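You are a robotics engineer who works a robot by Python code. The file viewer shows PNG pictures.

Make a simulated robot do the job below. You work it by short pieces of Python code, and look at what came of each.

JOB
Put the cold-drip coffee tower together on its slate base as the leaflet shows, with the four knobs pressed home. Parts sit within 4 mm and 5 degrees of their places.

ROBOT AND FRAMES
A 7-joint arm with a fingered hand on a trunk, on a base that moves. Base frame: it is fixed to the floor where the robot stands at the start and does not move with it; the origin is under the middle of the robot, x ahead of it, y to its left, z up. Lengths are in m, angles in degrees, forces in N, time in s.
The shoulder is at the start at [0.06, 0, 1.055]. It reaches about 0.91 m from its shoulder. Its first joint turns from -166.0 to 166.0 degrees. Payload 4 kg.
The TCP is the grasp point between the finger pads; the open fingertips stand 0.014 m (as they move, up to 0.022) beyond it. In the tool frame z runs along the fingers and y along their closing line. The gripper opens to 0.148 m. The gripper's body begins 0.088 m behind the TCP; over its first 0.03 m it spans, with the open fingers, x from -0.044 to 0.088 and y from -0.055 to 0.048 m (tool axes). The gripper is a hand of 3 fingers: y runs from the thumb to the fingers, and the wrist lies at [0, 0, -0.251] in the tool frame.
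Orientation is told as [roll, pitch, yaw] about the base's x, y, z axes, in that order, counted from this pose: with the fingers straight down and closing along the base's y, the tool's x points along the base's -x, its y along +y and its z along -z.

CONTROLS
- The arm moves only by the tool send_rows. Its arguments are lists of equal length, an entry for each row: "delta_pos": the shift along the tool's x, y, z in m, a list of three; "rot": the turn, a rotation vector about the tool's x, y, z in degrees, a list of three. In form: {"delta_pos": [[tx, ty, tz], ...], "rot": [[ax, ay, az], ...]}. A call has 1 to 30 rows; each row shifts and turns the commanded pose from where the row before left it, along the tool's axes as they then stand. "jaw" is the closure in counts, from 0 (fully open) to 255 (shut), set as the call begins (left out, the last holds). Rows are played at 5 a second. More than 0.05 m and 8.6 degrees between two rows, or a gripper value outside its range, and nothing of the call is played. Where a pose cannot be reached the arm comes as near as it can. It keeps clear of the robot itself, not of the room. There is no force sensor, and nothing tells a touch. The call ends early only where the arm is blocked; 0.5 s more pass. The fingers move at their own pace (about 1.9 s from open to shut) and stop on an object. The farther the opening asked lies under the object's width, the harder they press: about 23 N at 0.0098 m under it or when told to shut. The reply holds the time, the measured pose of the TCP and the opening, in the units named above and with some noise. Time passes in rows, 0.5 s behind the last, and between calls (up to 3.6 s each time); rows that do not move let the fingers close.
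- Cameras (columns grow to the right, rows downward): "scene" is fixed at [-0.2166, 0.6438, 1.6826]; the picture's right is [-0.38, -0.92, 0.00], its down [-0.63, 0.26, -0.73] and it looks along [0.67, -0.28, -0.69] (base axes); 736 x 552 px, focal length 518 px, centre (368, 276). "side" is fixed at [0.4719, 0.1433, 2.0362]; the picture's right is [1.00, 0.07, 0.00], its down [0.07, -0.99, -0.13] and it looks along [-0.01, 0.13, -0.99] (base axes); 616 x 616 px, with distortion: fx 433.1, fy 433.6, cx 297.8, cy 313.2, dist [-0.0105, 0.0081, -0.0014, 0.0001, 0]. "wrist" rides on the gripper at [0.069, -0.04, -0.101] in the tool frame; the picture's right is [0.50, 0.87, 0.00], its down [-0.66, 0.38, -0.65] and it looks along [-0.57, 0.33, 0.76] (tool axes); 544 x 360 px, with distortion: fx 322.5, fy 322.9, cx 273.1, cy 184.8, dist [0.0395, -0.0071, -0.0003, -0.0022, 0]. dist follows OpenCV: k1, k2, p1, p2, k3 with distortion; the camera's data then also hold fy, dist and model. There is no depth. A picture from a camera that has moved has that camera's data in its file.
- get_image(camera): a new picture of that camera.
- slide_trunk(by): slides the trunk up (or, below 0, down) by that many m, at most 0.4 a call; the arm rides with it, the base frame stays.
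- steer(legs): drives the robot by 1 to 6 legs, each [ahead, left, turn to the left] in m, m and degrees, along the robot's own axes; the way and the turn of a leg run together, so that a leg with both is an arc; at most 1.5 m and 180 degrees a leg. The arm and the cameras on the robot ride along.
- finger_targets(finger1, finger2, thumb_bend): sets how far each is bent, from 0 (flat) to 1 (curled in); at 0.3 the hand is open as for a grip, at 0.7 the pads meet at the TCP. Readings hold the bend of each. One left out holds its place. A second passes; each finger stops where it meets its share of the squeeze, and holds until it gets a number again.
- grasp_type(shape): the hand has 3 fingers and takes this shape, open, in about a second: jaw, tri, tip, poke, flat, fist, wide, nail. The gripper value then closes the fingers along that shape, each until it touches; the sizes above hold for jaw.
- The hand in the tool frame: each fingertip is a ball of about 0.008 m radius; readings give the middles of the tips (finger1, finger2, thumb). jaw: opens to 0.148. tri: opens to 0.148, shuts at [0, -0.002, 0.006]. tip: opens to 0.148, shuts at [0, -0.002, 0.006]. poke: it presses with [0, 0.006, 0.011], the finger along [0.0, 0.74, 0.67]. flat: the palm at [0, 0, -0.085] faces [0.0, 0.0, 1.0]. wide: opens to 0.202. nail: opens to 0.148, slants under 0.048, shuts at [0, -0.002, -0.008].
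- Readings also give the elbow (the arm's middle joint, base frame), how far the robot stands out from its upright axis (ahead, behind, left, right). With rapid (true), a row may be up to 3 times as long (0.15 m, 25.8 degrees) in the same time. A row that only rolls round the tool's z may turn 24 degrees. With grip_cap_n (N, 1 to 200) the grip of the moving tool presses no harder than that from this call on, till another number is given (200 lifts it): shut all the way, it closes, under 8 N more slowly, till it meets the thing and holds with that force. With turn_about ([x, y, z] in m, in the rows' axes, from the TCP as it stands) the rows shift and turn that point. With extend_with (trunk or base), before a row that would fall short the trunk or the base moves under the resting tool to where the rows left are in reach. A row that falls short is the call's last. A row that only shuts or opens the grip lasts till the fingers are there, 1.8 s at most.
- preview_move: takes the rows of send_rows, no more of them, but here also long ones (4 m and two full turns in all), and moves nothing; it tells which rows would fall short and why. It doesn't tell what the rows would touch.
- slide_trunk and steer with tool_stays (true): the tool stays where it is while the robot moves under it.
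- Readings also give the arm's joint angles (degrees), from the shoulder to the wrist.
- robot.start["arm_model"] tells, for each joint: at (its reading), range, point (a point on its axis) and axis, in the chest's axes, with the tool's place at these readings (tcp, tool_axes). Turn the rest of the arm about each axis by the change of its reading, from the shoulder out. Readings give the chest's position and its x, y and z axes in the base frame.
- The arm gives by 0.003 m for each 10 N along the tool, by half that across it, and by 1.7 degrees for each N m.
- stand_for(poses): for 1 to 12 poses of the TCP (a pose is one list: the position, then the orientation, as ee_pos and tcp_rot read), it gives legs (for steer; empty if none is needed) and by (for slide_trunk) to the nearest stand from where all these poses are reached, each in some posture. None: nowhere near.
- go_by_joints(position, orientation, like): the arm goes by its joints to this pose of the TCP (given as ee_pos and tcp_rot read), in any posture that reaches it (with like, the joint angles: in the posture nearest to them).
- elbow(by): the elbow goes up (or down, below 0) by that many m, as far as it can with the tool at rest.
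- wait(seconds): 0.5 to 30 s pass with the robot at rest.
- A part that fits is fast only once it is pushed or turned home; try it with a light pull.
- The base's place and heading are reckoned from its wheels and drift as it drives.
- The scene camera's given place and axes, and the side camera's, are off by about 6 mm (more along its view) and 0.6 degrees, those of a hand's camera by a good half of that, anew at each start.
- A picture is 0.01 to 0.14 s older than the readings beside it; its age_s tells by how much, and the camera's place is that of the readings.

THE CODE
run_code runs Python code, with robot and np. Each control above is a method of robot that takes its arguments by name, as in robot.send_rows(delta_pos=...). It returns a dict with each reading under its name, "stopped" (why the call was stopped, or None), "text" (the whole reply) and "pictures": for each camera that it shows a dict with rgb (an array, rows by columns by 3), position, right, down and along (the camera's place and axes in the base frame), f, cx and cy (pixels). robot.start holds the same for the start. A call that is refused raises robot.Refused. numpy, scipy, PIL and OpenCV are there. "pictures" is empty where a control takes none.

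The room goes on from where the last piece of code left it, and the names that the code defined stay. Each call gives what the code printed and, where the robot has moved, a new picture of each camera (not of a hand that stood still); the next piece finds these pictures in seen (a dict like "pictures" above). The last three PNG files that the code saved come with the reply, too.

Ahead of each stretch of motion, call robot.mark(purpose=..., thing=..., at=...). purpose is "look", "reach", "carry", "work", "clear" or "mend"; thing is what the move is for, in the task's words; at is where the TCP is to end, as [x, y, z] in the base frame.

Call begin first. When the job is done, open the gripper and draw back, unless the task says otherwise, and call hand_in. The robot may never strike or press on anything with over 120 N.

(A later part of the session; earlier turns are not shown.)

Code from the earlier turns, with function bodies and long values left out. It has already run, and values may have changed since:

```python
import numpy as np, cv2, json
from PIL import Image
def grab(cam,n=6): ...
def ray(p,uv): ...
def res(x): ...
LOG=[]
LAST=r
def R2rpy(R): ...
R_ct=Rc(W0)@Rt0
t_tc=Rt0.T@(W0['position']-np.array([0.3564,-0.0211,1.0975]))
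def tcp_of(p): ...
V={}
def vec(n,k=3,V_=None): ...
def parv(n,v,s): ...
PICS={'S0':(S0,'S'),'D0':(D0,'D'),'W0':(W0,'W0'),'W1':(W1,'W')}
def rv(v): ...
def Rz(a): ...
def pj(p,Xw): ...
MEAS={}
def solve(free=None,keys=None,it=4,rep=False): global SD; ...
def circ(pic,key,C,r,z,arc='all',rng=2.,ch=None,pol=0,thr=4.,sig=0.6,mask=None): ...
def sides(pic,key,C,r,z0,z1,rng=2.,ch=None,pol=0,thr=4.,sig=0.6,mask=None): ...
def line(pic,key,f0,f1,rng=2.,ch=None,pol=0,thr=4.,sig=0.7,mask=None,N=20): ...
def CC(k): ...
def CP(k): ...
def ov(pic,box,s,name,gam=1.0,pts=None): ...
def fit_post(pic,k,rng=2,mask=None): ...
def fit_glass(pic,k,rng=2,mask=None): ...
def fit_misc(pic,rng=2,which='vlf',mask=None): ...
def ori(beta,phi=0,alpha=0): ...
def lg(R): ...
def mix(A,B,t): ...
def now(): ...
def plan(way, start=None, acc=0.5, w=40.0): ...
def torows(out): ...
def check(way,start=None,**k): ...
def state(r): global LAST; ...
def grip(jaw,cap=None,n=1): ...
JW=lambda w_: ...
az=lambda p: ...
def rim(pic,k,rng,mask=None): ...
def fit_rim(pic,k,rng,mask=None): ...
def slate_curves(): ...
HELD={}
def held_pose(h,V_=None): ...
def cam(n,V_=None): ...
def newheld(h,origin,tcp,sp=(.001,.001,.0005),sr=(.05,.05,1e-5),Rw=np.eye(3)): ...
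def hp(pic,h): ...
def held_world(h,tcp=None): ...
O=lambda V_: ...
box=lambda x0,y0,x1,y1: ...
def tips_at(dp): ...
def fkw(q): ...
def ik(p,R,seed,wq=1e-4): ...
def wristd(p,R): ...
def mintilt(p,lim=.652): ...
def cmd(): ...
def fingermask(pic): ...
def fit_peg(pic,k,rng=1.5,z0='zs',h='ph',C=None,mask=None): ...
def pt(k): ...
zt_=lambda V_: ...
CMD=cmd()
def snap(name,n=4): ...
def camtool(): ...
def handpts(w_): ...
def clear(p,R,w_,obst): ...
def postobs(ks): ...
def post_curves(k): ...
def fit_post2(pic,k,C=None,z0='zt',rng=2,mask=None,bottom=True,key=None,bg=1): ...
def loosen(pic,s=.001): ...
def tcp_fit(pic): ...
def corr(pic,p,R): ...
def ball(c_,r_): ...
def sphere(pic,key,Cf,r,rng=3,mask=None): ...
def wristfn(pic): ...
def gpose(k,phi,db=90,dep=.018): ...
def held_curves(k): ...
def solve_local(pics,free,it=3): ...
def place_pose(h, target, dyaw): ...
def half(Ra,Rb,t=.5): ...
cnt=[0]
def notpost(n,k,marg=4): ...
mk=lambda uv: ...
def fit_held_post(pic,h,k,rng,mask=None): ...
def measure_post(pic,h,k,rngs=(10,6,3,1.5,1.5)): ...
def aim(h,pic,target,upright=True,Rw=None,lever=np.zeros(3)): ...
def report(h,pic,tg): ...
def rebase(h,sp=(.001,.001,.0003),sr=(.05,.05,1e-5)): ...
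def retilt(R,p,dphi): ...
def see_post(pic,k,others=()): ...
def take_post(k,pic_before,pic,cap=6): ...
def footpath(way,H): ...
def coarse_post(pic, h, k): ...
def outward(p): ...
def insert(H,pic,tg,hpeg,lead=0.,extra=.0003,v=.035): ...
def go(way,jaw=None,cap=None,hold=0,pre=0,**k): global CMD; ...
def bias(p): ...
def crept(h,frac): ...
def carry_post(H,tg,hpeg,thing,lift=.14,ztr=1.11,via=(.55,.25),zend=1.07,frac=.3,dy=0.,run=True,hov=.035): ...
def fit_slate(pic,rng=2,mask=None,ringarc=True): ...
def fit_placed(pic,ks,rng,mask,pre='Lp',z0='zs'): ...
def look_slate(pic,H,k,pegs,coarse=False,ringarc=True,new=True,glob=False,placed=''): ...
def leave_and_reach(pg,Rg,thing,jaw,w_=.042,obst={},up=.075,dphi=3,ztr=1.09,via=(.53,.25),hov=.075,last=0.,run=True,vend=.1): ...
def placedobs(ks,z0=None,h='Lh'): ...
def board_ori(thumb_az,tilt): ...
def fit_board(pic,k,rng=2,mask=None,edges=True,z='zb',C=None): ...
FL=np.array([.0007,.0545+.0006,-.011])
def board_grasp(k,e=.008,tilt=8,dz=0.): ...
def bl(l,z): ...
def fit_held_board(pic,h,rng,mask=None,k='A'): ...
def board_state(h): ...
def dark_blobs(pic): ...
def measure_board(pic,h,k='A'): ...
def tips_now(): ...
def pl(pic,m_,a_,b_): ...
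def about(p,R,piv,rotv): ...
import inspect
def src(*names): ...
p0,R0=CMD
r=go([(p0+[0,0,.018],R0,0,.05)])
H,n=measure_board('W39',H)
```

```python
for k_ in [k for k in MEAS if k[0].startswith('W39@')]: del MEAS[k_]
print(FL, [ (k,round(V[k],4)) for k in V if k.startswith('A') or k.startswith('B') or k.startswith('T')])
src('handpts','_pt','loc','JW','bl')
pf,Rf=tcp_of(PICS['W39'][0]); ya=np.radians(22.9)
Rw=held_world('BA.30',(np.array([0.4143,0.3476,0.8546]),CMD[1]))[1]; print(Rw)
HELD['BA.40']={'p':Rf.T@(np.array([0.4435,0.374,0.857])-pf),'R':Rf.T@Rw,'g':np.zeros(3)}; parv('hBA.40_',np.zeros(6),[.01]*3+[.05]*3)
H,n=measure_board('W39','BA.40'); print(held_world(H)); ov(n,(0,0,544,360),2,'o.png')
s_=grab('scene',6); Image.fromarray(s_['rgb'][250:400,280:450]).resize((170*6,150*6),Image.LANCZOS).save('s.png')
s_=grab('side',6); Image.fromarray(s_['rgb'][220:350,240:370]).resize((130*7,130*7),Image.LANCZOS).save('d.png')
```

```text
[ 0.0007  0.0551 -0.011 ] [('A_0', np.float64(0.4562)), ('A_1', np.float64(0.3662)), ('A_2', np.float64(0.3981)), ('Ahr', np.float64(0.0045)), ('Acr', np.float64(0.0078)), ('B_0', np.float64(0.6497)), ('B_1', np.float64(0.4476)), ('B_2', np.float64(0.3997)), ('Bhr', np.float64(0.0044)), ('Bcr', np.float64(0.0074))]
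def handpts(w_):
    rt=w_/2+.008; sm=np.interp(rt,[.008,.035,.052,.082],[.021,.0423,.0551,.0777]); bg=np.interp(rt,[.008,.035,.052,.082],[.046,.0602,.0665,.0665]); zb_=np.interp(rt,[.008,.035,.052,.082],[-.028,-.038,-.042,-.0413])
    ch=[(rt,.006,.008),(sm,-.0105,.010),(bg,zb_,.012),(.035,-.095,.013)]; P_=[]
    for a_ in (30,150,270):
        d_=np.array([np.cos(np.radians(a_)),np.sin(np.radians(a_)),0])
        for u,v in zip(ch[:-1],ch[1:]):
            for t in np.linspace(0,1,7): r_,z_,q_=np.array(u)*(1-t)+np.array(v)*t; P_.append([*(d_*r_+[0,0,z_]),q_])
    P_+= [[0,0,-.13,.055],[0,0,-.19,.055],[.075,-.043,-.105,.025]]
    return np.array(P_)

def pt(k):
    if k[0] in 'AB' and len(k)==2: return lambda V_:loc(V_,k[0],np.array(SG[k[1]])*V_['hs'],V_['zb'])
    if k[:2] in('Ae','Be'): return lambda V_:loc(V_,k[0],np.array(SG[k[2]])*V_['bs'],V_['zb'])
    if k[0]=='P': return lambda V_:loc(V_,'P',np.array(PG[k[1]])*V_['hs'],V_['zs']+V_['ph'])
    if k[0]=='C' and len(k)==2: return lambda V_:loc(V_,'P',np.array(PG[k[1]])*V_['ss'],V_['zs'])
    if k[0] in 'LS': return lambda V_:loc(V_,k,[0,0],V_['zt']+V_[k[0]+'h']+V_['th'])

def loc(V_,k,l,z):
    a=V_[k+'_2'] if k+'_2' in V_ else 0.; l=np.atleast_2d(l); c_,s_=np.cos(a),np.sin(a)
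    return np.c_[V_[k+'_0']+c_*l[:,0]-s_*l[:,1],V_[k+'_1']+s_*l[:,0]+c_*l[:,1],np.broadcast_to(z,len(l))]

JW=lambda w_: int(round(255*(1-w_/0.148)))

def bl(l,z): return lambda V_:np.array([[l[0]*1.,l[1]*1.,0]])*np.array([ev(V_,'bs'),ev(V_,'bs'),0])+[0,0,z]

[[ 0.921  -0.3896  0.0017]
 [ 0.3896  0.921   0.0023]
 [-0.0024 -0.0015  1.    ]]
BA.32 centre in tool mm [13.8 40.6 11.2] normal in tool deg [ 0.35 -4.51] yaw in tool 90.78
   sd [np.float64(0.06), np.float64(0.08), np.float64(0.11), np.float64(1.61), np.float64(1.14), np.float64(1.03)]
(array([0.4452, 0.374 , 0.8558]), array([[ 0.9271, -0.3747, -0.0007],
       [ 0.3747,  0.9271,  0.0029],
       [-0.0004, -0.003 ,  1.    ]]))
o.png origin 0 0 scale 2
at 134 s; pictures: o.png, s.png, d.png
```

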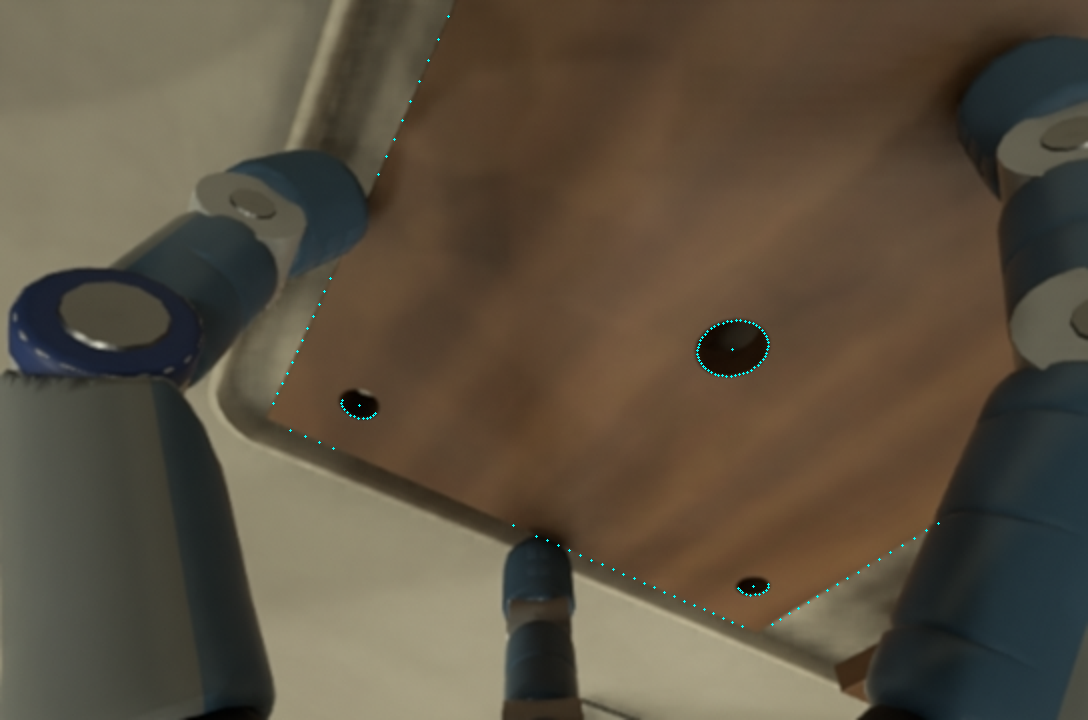

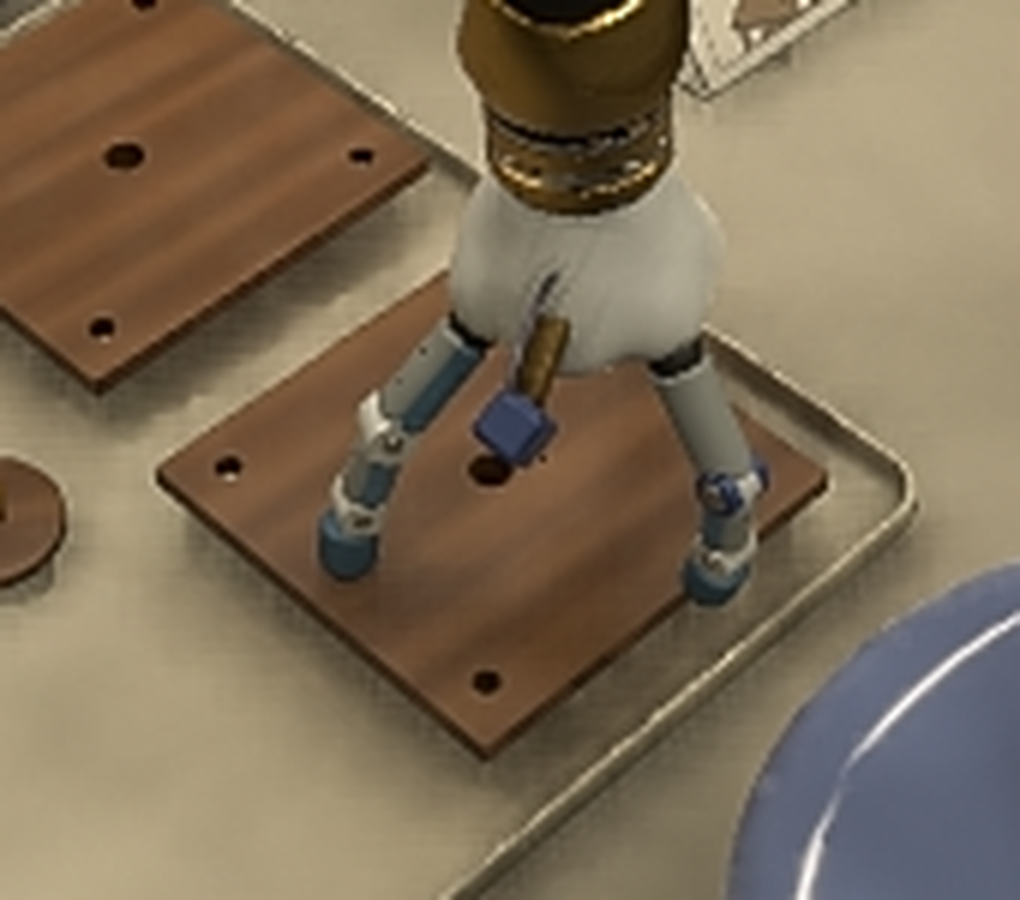

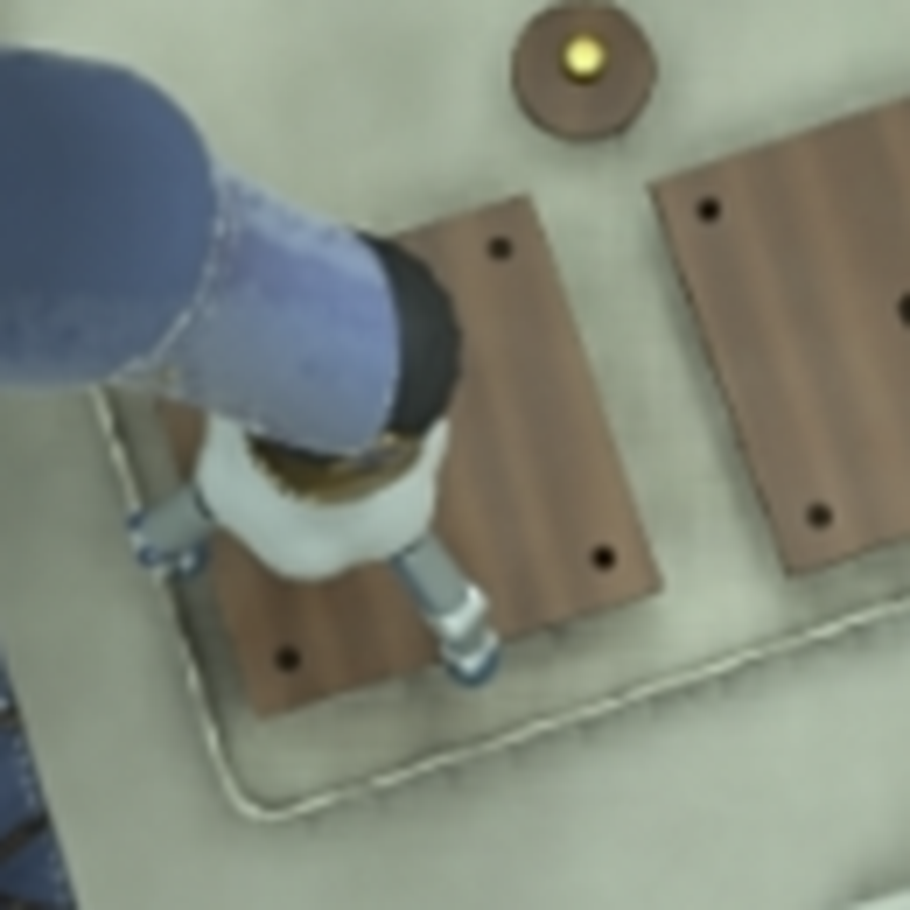

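```python
for r,p,R in LOG[-12:]:
    ft=np.array(r['fingertips']); w_=p+ft@R.T
    print(r['time_s'],p.round(4),R2rpy(R).round(1),'w',r['width'],'bend',r['bend'],'\n    tips',ft.tolist(),'world z',w_[:,2].round(4))
print(LOG[-2][0]['text'])
print({k:v for k,v in robot.start.items() if k not in('pictures','text','arm_model')})
for h in HELD:
    if h.startswith('BA'): board_state(h)
print([k for k in PICS if k.startswith('W3') and '@' not in k])
```

```text
88.1 [ 0.5018 -0.1196  0.9645] [   8.7    2.9 -150.3] w 0.0156 bend [0.67, 0.67, 0.65] 
    tips [[0.0119, 0.0076, 0.0061], [-0.0124, 0.0073, 0.0059], [0.0002, -0.0151, 0.0054]] world z [0.9603 0.9592 0.9569]
89.5 [ 0.5031 -0.1189  0.962 ] [   8.5    2.8 -150.3] w 0.05 bend [0.57, 0.57, 0.56] 
    tips [[0.028, 0.0157, 0.0056], [-0.0276, 0.0171, 0.0058], [-0.0002, -0.0331, 0.0062]] world z [0.9601 0.9574 0.9509]
93.3 [0.4149 0.349  0.9117] [ -8.    0.  -67.4] w 0.148 bend [0.3, 0.3, 0.3] 
    tips [[0.0715, 0.0411, 0.0063], [-0.0715, 0.0412, 0.0061], [0.0003, -0.0812, 0.0054]] world z [0.8997 0.8999 0.9177]
94.2 [0.415  0.3488 0.912 ] [ -8.    0.  -67.4] w 0.2019 bend [0.05, 0.05, 0.0] 
    tips [[0.095, 0.0538, -0.0113], [-0.0948, 0.0551, -0.0109], [0.0006, -0.1093, -0.013]] world z [0.9158 0.9151 0.94  ]
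95.5 [0.4149 0.3488 0.912 ] [ -8.    0.  -67.4] w 0.1591 bend [0.05, 0.05, 0.09] 
    tips [[0.0945, 0.0554, -0.0119], [-0.095, 0.055, -0.0123], [-0.0005, -0.0901, 0.0014]] world z [0.9162 0.9165 0.9231]
97.0 [0.4118 0.3452 0.8532] [ -8.1   0.1 -67.3] w 0.1541 bend [0.05, 0.05, 0.09] 
    tips [[0.0954, 0.0544, -0.012], [-0.095, 0.055, -0.0123], [-0.0002, -0.0839, 0.0049]] world z [0.8576 0.8576 0.8602]
102.1 [0.4137 0.3463 0.8555] [ -7.5   0.1 -67.4] w 0.1753 bend [0.12, 0.15, 0.31] 
    tips [[0.0921, 0.0463, -0.0078], [-0.0895, 0.0444, -0.0051], [-0.0002, -0.0639, 0.0096]] world z [0.8573 0.8546 0.8543]
113.8 [0.4136 0.3464 0.8556] [ -7.5   0.1 -67.5] w 0.1756 bend [0.12, 0.15, 0.31] 
    tips [[0.0921, 0.0463, -0.0078], [-0.0895, 0.0444, -0.0051], [-0.0002, -0.0639, 0.0096]] world z [0.8574 0.8547 0.8544]
126.2 [0.4146 0.3476 0.8547] [ -4.2   0.1 -67.2] w 0.1753 bend [0.13, 0.15, 0.31] 
    tips [[0.0921, 0.0445, -0.0058], [-0.0895, 0.0444, -0.0051], [-0.0002, -0.0639, 0.0096]] world z [0.8574 0.8564 0.8498]
131.6 [0.4144 0.3477 0.8546] [ -4.2   0.1 -67.2] w 0.1322 bend [0.12, 0.14, 0.31] 
    tips [[0.0923, 0.0449, -0.0075], [-0.0895, 0.0444, -0.0051], [-0.0001, -0.0696, 0.0056]] world z [0.8589 0.8564 0.8541]
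132.6 [0.4143 0.3476 0.8546] [ -4.2   0.1 -67.1] w 0.121 bend [0.12, 0.15, 0.34] 
    tips [[0.0923, 0.0449, -0.0075], [-0.0895, 0.0444, -0.0051], [0.0005, -0.0537, 0.0083]] world z [0.8589 0.8564 0.8503]
133.6 [0.4141 0.3459 0.8701] [ -4.5   0.2 -67.2] w 0.1045 bend [0.26, 0.28, 0.37] 
    tips [[0.0773, 0.0418, 0.0019], [-0.0747, 0.0402, 0.0026], [-0.0003, -0.0501, 0.0077]] world z [0.8651 0.8641 0.8664]
time_s: 132.6
ee_pos: [0.4152, 0.3474, 0.8543]
tcp_rot: [-4.3, 0.1, -67.1]
width: 0.121
shape: fingers
bend: [0.12, 0.15, 0.34]
fingertips: [[0.0923, 0.0449, -0.0075], [-0.0895, 0.0444, -0.0051], [0.0005, -0.0537, 0.0083]]
joint angles: [1.4, 35.2, -0.3, 130.3, 0.2, 18.8, -2.7]
elbow: [0.3224, 0.315, 1.4067]
trunk travel left (down, up): [-0.589, 0.001]
robot x, y, heading: [0.0613, 0.2154, 21.8]
stands out: [0.443, 0.329, 0.343, 0.307]
chest position: [0.0576, 0.2141, 1.154]
chest axes: [[0.9273, 0.3743, 0.0], [-0.3743, 0.9273, -0.0001], [-0.0001, 0.0, 1.0]]
{'stopped': None, 'time_s': 0.0, 'ee_pos': [0.3559, -0.0215, 1.097], 'tcp_rot': [0.0, 0.1, 0.0], 'width': 0.1476, 'shape': 'jaw', 'bend': [0.3, 0.3, 0.3], 'fingertips': [[0.0713, 0.0408, 0.0058], [-0.0711, 0.0412, 0.0055], [-0.0001, -0.0826, 0.0057]], 'joint angles': [-86.3, -37.3, -59.3, 114.8, -31.5, 87.0, -55.2], 'elbow': [0.0786, -0.1894, 1.3342], 'trunk travel left (down, up)': [-0.49, 0.1], 'robot x, y, heading': [-0.0019, -0.0012, -0.0], 'stands out': [0.439, 0.285, 0.343, 0.271], 'chest position': [-0.0002, -0.0001, 1.0547], 'chest axes': [[1.0, 0.0, 0.0], [0.0, 1.0, 0.0], [0.0, 0.0, 1.0]]}
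BA centre in tool mm [ 1.4 47.  -8.7] normal in tool deg [ 0.07 -8.06] yaw in tool 89.83
BA.27 centre in tool mm [ 2.  37.8 -5. ] normal in tool deg [ 0.12 -7.46] yaw in tool 89.99
BA.28 centre in tool mm [ 1.9 37.6 -5. ] normal in tool deg [ 0.14 -7.45] yaw in tool 89.9
BA.29 centre in tool mm [ 1.6 37.  -5.1] normal in tool deg [ 0.1  -4.34] yaw in tool 89.84
BA.30 centre in tool mm [ 1.6 37.1 -5.1] normal in tool deg [ 0.08 -4.36] yaw in tool 89.88
BA.31 centre in tool mm [14.2 40.1 10.5] normal in tool deg [ 2.56 -1.95] yaw in tool 90.02
BA.40 centre in tool mm [14.5 38.9 10.1] normal in tool deg [ 0.26 -4.39] yaw in tool 89.86
BA.32 centre in tool mm [13.8 40.6 11.2] normal in tool deg [ 0.35 -4.51] yaw in tool 90.78
['W3', 'W30', 'W31', 'W32', 'W33', 'W34', 'W35', 'W36', 'W37', 'W38', 'W39']
at 134 s; pictures: none, as the robot has not moved
```

```python
ims=[]
for k_ in ['W31','W32','W33','W34','W35','W36','W37','W38','W39']:
    im=PICS[k_][0]['rgb'].copy(); im=(255*(im/255.)**.7).astype(np.uint8); cv2.putText(im,k_+' t=%s'%PICS[k_][0].get('t'),(5,20),0,.6,(255,255,0),1); ims.append(im)
Image.fromarray(np.vstack([np.hstack(ims[i:i+3]) for i in (0,3,6)])).save('m.png')
print(robot.start['text'][:3000])
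```

```text
time_s: 0.0
ee_pos: [0.3559, -0.0215, 1.097]
tcp_rot: [0.0, 0.1, 0.0]
width: 0.1476
shape: jaw
bend: [0.3, 0.3, 0.3]
fingertips: [[0.0713, 0.0408, 0.0058], [-0.0711, 0.0412, 0.0055], [-0.0001, -0.0826, 0.0057]]
joint angles: [-86.3, -37.3, -59.3, 114.8, -31.5, 87.0, -55.2]
elbow: [0.0786, -0.1894, 1.3342]
trunk travel left (down, up): [-0.49, 0.1]
robot x, y, heading: [-0.0019, -0.0012, -0.0]
stands out: [0.439, 0.285, 0.343, 0.271]
chest position: [-0.0002, -0.0001, 1.0547]
chest axes: [[1.0, 0.0, 0.0], [0.0, 1.0, 0.0], [0.0, 0.0, 1.0]]
at 134 s; pictures: m.png
```

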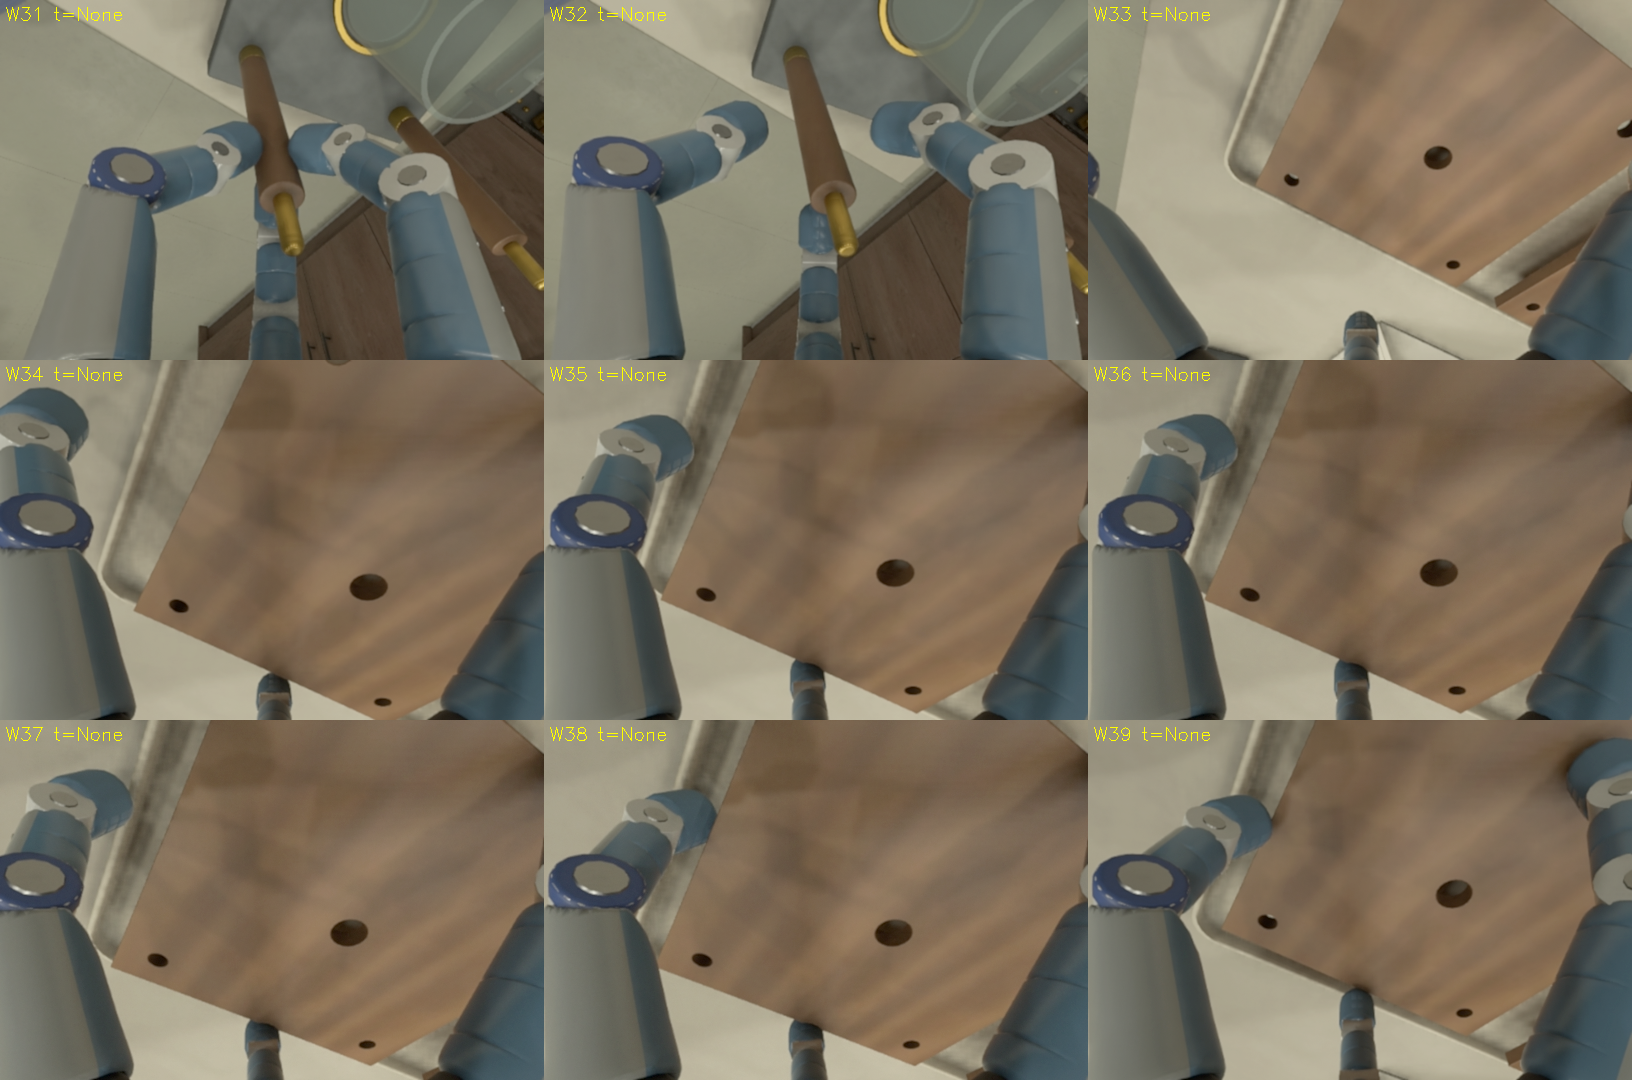

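```python
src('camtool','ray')
D={'W31':((220,149),(132,168),(.0151,.0054)),'W32':((177,131),(78,159),(.0331,.0062)),'W34':((33,70),(47,157),(.084,.0049)),'W35':((87,84),(59,157),(.0639,.0096)),'W37':((63,79),(35,158),(.0696,.0056)),'W38':((111,95),(58,158),(.0537,.0083)),'W39':((125,101),(57,158),(.0501,.0077))}
ct=camtool('W39') if camtool.__code__.co_argcount and isinstance(camtool.__code__.co_varnames[0],str) and False else None
p=dict(PICS['W39'][0]); x=vec('cW',6); p['position']=t_tc+x[:3]@R_ct; p['R']=rv(x[3:])@R_ct; p['right'],p['down'],p['along']=p['R']; PT=p
def onplane(uv,nrm,off):
    d_=np.ravel(ray(PT,np.array(uv,float))[-1] if isinstance(ray(PT,np.array(uv,float)),tuple) else ray(PT,np.array(uv,float))); t=(off-PT['position']@nrm)/(d_@nrm); return PT['position']+t*d_
for so,bo in ((.009,.012),(.0105,.0135)):
  for k_,(s_,b_,t_) in D.items():
    s3=onplane(s_,np.array([1.,0,0]),so); b3=onplane(b_,np.array([1.,0,0]),bo); S=np.array([-s3[1],s3[2]]); B=np.array([-b3[1],b3[2]]); T=np.array(t_); O_=np.array([.035,-.095])
    ang=lambda v:round(float(np.degrees(np.arctan2(v[0],v[1]))),1)
    print(k_,'big',(B*1000).round(1),'small',(S*1000).round(1),'tip',T*1000,'len',[round(np.linalg.norm(v)*1000,1) for v in (B-O_,S-B,T-S)],'ang',[ang(v) for v in (B-O_,S-B,T-S)])
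```

```text
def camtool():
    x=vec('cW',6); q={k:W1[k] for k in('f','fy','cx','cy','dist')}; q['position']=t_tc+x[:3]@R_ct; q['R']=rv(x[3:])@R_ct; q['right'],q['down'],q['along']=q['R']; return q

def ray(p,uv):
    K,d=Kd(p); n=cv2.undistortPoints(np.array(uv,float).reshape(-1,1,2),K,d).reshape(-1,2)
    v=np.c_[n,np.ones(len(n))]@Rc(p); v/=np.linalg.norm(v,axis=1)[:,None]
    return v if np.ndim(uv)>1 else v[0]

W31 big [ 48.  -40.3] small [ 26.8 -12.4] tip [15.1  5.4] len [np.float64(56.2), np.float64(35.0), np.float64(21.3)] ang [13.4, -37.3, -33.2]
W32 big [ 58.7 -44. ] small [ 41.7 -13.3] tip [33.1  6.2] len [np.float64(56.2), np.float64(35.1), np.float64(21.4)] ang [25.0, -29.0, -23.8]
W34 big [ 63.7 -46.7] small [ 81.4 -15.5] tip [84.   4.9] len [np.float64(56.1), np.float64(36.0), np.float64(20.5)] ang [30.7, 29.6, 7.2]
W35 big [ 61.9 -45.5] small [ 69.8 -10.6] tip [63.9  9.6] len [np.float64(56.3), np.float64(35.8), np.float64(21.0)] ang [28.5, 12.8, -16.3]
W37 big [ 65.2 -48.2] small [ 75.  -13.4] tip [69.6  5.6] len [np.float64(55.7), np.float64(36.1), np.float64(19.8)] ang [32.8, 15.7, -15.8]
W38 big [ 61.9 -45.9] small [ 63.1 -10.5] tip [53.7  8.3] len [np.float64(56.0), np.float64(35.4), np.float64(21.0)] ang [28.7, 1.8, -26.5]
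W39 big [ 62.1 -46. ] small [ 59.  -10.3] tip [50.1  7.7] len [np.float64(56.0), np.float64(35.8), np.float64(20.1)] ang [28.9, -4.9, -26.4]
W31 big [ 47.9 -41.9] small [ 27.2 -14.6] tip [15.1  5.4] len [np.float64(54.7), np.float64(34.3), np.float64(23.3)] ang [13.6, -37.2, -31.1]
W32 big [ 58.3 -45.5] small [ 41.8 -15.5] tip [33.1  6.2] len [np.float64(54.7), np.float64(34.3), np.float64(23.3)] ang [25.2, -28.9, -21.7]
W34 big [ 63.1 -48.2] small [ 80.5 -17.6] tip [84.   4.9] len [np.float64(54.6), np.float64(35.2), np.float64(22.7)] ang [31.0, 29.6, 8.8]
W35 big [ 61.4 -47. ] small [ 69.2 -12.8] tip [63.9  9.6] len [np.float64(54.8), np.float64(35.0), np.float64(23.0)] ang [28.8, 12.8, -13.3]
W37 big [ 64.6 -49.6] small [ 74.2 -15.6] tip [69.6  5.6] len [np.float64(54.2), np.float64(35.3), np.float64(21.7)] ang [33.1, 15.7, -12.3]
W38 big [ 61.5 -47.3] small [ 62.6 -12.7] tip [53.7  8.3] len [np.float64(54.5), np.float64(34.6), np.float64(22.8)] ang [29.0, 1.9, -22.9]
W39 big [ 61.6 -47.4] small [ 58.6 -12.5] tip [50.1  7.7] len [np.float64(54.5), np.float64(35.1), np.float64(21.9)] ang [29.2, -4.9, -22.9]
at 134 s; pictures: none, as the robot has not moved
```

```python
ims=[]
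for k_ in ['W33','W34','W35','W38','W39']:
    im=PICS[k_][0]['rgb'][260:360,240:300].copy(); im=(255*(im/255.)**.6).astype(np.uint8); im=cv2.resize(im,None,fx=6,fy=6,interpolation=cv2.INTER_CUBIC)
    for y in range(260,360,10): cv2.putText(im,str(y),(0,(y-260)*6+7),0,.4,(255,255,0),1); cv2.line(im,(28,(y-260)*6+3),(40,(y-260)*6+3),(255,255,0),1)
    ims.append(im)
Image.fromarray(np.hstack(ims)).save('m.png')
im=PICS['W39'][0]['rgb'][0:220,440:544]; Image.fromarray((255*(im/255.)**.6).astype(np.uint8)).resize((104*4,220*4),Image.BICUBIC).save('f1.png')
d2=np.array([np.cos(np.radians(150)),np.sin(np.radians(150)),0])
def chain(a,b,c):
    P_=[np.array([.035,-.095])]
    for L_,t in zip((.056,.0355,.021),np.radians([a,b,c])): P_.append(P_[-1]+L_*np.array([np.sin(t),np.cos(t)]))
    return np.array(P_)
for ang_ in ((41.5,41.5,41.5),(37,37,37),(39,39,20),(41,41,5),(32,32,10)):
    C_=chain(*ang_); print(ang_,C_[2:].round(4).tolist(),pj(PT,C_[2:,:1]*d2+np.c_[[0,0],[0,0],C_[2:,1]]).round(1).tolist())
nr=np.array([.5,-.866,0]); d1=np.array([.866,.5,0])
for uv,o in (((534,67),.009),((548,160),.012)):
    q=onplane(uv,nr,o); print(q@d1,q[2])
```

```text
(41.5, 41.5, 41.5) [[0.0956, -0.0265], [0.1095, -0.0107]] [[272.3, 343.0], [272.2, 326.4]]
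(37, 37, 37) [[0.0901, -0.0219], [0.1027, -0.0052]] [[272.4, 329.7], [272.3, 311.8]]
(39, 39, 20) [[0.0926, -0.0239], [0.0998, -0.0042]] [[272.4, 335.6], [272.4, 307.8]]
(41, 41, 5) [[0.095, -0.0259], [0.0969, -0.005]] [[272.3, 341.5], [272.4, 306.6]]
(32, 32, 10) [[0.0835, -0.0174], [0.0871, 0.0033]] [[272.5, 315.5], [272.6, 285.0]]
0.08574041052655287 -0.016043765466351473
0.0697702737121009 -0.050948342285192495
at 134 s; pictures: m.png, f1.png
```

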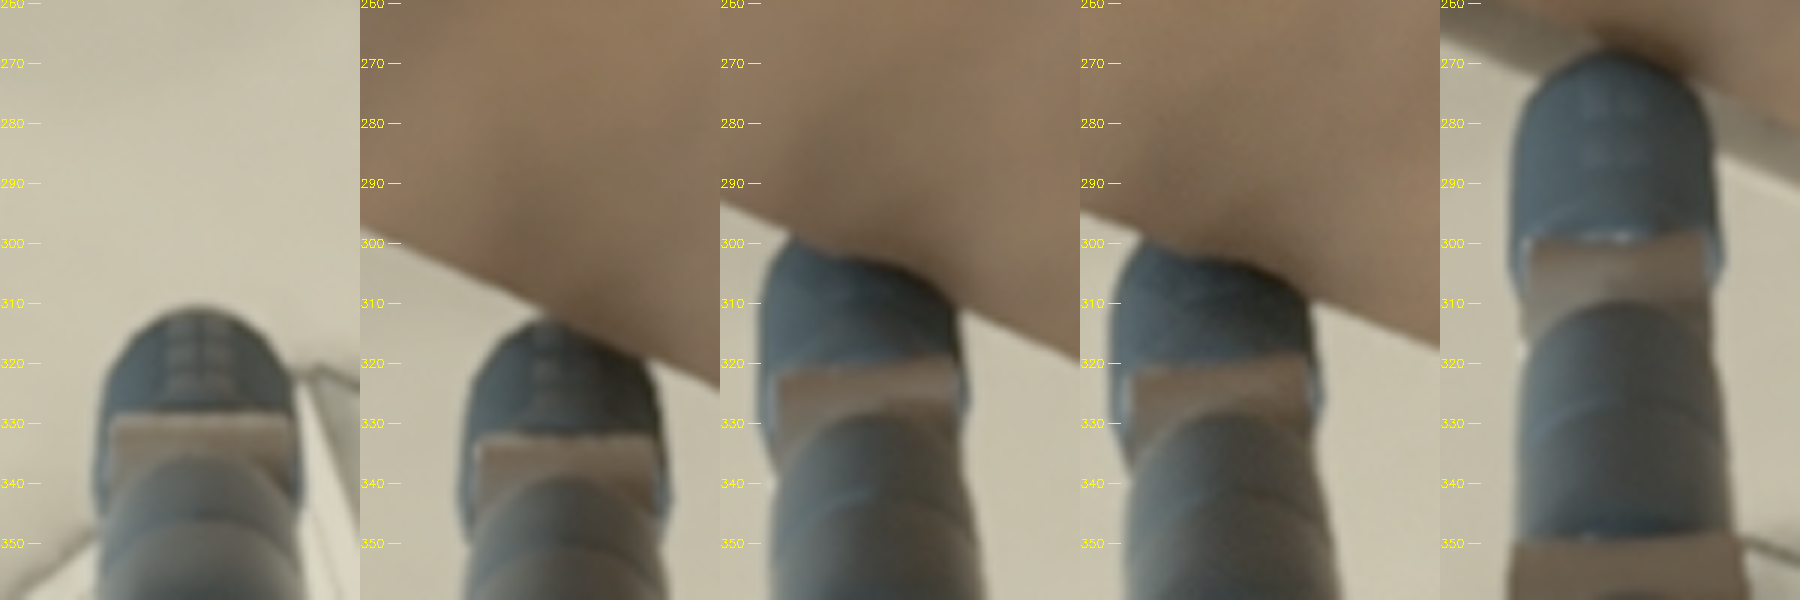

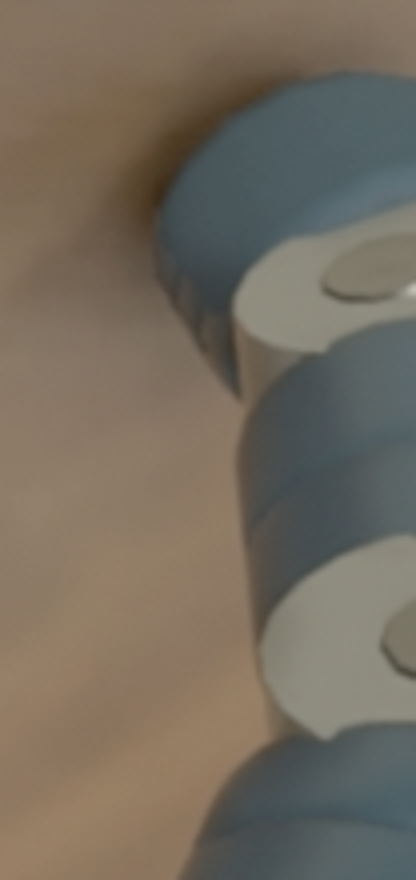

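```python
def hole_grasp(c,ya,r_=.059,zt_=.008,tilt=2.5,dz=0.,F1=None):
    # finger1 in the centre hole, thumb and finger2 on the two edges at the corner ya+225
    R=ori(ya+105,tilt,ya+45); F1=np.array([r_*.866,r_*.5,zt_]) if F1 is None else F1
    return np.array(c)+[0,0,dz]-R@F1,R
pw,Rw=held_world(H); cA=np.r_[pw[:2],V['zb']]; yaA=np.degrees(np.arctan2(Rw[1,0],Rw[0,0])); print(cA,yaA)
pg,Rg=hole_grasp(cA,yaA); print(pg,R2rpy(Rg))
for a_ in (30,150,270):
    t_=pg+Rg@np.array([.059*np.cos(np.radians(a_)),.059*np.sin(np.radians(a_)),.008]); print(a_,(Rz(-yaA)@(t_-cA)*1000).round(1))
robot.mark(purpose='mend',thing='lower board',at=(pg-[0,0,.004]).round(4).tolist())
p0,R0=CMD; mid=mix((p0,R0),(pg,Rg),.3)
r=go([(np.r_[mid[0][:2],p0[2]+.016],mid[1],0,.1)])
r=go([(pg+[0,0,.020],Rg,0,.08)],jaw=126,cap=14); print(r['fingertips'],r['shape'])
snap('W40'); loosen('W40')
pf,Rf=tcp_of(PICS['W40'][0]); HELD['BA.41']={'p':Rf.T@(cA-pf),'R':Rf.T@Rz(yaA),'g':np.zeros(3)}; parv('hBA.41_',np.zeros(6),[.01]*3+[.05]*3)
H,n=measure_board('W40','BA.41'); print(held_world(H)); ov(n,(0,0,544,360),2,'o.png',.75)
```

```text
[0.4452 0.374  0.8564] 22.008185633870447
[0.4221 0.3194 0.8619] [  1.2506   2.1649 -82.9682]
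30 [0. 0. 0.]
150 [-26.4 -98.6  -3.9]
270 [-98.6 -26.4  -3.9]
t 134.6 tcp [0.4147 0.339  0.8853] rpy [ -3.1    0.44 -71.99] read- [ 1.9 -0.3  0. ] w 0.1038 bend [0.27, 0.3, 0.37] q [3.1, 28.8, -0.6, 132.4, 2.0, 21.8, -1.5] trunk 0.001  
  rows 3 err mm [-1.92  0.08 -1.55] deg [-0.16  0.35 -0.04]
t 136.3 tcp [0.4206 0.3168 0.8818] rpy [  1.37   2.11 -82.99] read- [ 2.   1.  -0.3] w 0.0999 bend [0.44, 0.45, 0.42] q [9.1, 28.0, 0.5, 136.4, 7.2, 14.0, -0.7] trunk 0.001  
  rows 6 err mm [-1.45 -2.57 -0.08] deg [-0.04 -0.12 -0.03]
[[0.0494, 0.0282, 0.0062], [-0.0461, 0.0276, 0.0054], [0.0001, -0.0572, 0.0057]] wide
BA.33 centre in tool mm [52.4 29.1 27.9] normal in tool deg [2.17 1.3 ] yaw in tool 74.86
   sd [np.float64(0.08), np.float64(0.07), np.float64(0.18), np.float64(2.36), np.float64(1.73), np.float64(1.3)]
(array([0.4436, 0.3734, 0.8565]), array([[ 0.9262, -0.3771, -0.0012],
       [ 0.3771,  0.9262,  0.0009],
       [ 0.0007, -0.0013,  1.    ]]))
o.png origin 0 0 scale 2
at 136 s; pictures: scene, wrist, side, o.png
```

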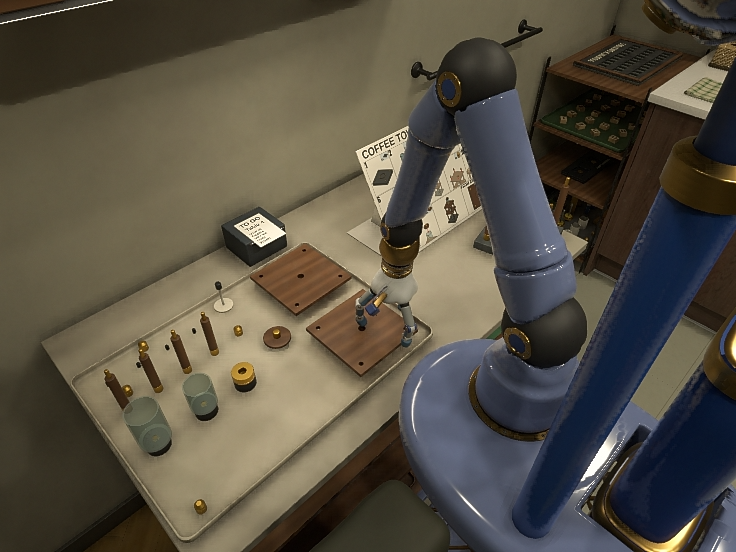

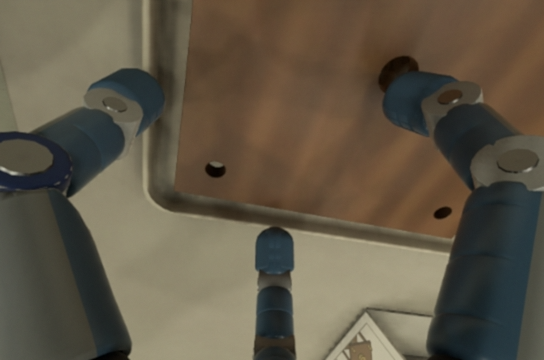

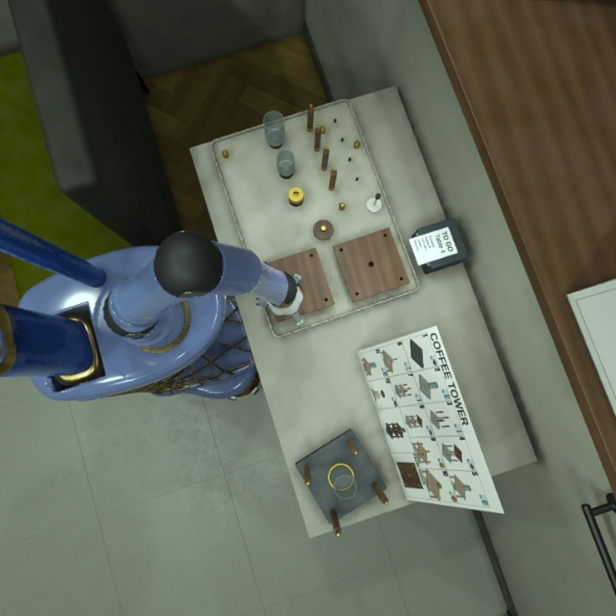

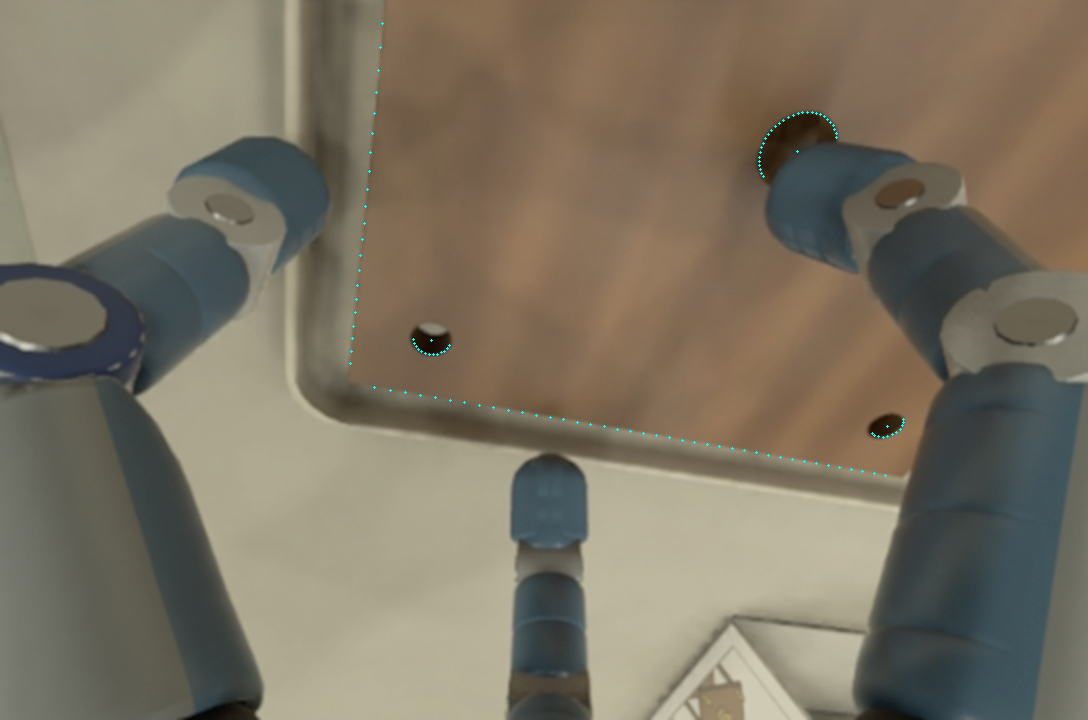

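```python
ang=lambda v:round(float(np.degrees(np.arctan2(v[0],v[1]))),1)
s3=onplane((114.5,104.5),np.array([1.,0,0]),.009); b3=onplane((20,157),np.array([1.,0,0]),.012); S=np.array([-s3[1],s3[2]]); B=np.array([-b3[1],b3[2]]); T=np.array([.0572,.0057]); O_=np.array([.035,-.095]); print('thumb',B,S,[ang(v) for v in (B-O_,S-B,T-S)],np.linalg.norm(T-S))
s3=onplane((450,96.5),nr,.009); b3=onplane((517.5,160.5),nr,.012); S=np.array([s3@d1,s3[2]]); B=np.array([b3@d1,b3[2]]); T=np.array([.0569,.0062]); print('f1',B,S,[ang(v) for v in (B-O_,S-B,T-S)],np.linalg.norm(T-S))
for r_ in (.052,.054,.056,.058): print(r_,pj(PT,[d2*r_+[0,0,.006]]))
print(tips_now())
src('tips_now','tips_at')
po,Ro=held_pose(H); ft=np.array(LAST['fingertips']); print(((ft-po)@Ro*1000).round(1))
```

```text
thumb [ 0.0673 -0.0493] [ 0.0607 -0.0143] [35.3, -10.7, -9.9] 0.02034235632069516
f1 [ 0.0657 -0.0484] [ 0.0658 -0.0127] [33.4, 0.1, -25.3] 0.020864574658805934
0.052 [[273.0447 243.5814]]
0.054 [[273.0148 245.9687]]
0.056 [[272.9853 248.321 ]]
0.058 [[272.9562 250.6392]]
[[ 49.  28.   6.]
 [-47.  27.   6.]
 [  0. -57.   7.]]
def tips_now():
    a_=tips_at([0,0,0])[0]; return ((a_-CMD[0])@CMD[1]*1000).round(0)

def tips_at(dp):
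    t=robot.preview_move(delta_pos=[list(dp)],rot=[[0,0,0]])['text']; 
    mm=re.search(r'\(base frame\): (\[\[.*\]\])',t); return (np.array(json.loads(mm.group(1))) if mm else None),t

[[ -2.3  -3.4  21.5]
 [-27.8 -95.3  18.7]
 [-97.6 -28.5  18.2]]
at 136 s; pictures: scene, wrist, side
```

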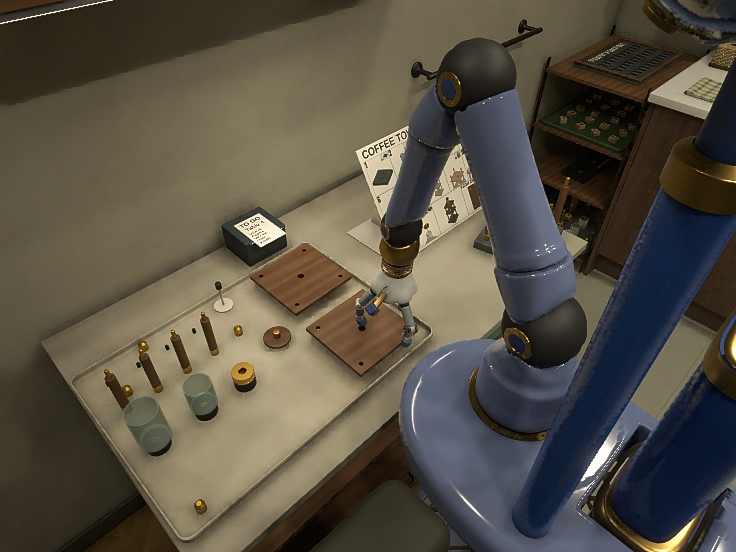

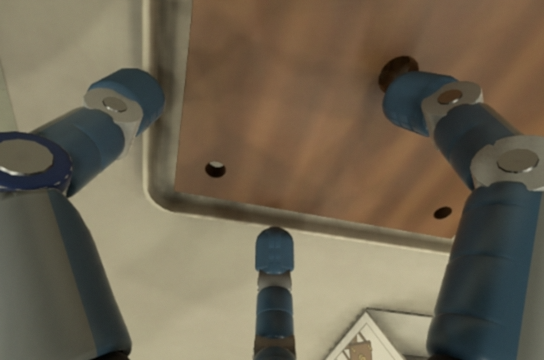

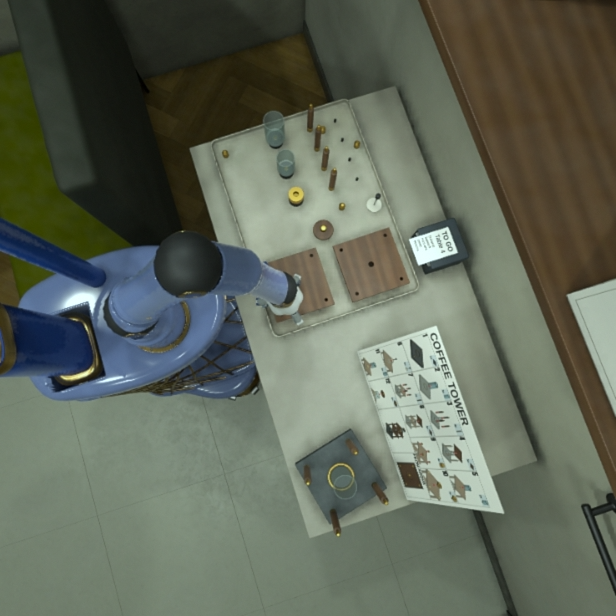

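```python
F1=np.array([.0492,.0282,.0062]); pf,Rf=tcp_of(PICS['W40'][0]); pw,Rw=held_world(H,(pf,Rf)); f1w=pf+Rf@F1
tgt=pw+Rw@np.array([-.0004,-.0004,0]); pa,Ra=about(CMD[0],CMD[1],CMD[0]+CMD[1]@F1,np.radians([0,0,3.])); pa=pa+tgt-f1w
robot.mark(purpose='reach',thing='lower board',at=(pa-[0,0,.0045]).round(4).tolist())
r=go([(pa+[0,0,.011],Ra,.004,.04),(pa-[0,0,.0045],Ra,0,.03)]); print(r['fingertips'])
def board_again(pic,H,cw=None):
    snap(pic); loosen(pic)
    if cw is not None:
        pf,Rf=tcp_of(PICS[pic][0]); cnt[0]+=1; H='%s.%d'%(H.split('.')[0],cnt[0]+100); HELD[H]={'p':Rf.T@(cw[0]-pf),'R':Rf.T@cw[1],'g':np.zeros(3)}; parv('h'+H+'_',np.zeros(6),[.01]*3+[.05]*3)
    H,n=measure_board2(pic,H); po,Ro=held_pose(H); print('tips in board',((np.array(LAST['fingertips'])-po)@Ro*1000).round(1).tolist()); pw,Rw=held_world(H,tcp_of(PICS[pic][0]))
    print('world',pw.round(4),'lean',np.degrees(Rw[:2,2]).round(2),'yaw',np.degrees(np.arctan2(Rw[1,0],Rw[0,0])).round(2)); ov(n,(0,0,544,360),2,'o.png',.75); return H,n
def measure_board2(pic,h,k=None):
    k=k or h[1]; cnt[0]+=1; h2='%s.%d'%(h.split('.')[0],cnt[0]+100); po,Ro=held_pose(h); HELD[h2]={'p':po,'R':Ro,'g':np.zeros(3)}; parv('h'+h2+'_',np.zeros(6),[.005]*3+[.04]*3); n=hp(pic,h2)
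    for rr in (9,6,4,2,1.5,1.5):
        fit_held_board(pic,h2,rr,k=k); solve_local([n],['h'+h2+'_'])
    board_state(h2); print('   sd',[round(float(SD['h%s_%d'%(h2,i)])*1000,2) for i in range(6)]); return h2,n
H,n=board_again('W41',H,(pw,Rw))
```

```text
t 137.8 tcp [0.4238 0.3203 0.856 ] rpy [  1.36   2.24 -79.99] read- [ 0.9  1.9 -0.5] w 0.1011 bend [0.43, 0.43, 0.43] q [10.3, 33.1, 2.0, 135.0, 6.3, 10.4, -2.9] trunk 0.001  
  rows 5 err mm [-1.74 -1.63  0.21] deg [ 0.09 -0.1  -0.03]
[[0.0516, 0.0293, 0.006], [-0.0502, 0.0302, 0.0053], [-0.0007, -0.0584, 0.0062]]
BA.135 centre in tool mm [50.2 31.2  4.2] normal in tool deg [1.09 1.79] yaw in tool 78.17
   sd [0.17, 0.25, 0.85, 10.46, 2.51, 2.53]
tips in board [[-1.6, 1.8, -1.8], [-21.6, -98.0, -3.0], [-98.1, -31.4, -5.8]]
world [0.4459 0.3753 0.8545] lean [ 0.62 -1.05] yaw 21.85
o.png origin 0 0 scale 2
at 138 s; pictures: scene, wrist, side, o.png
```

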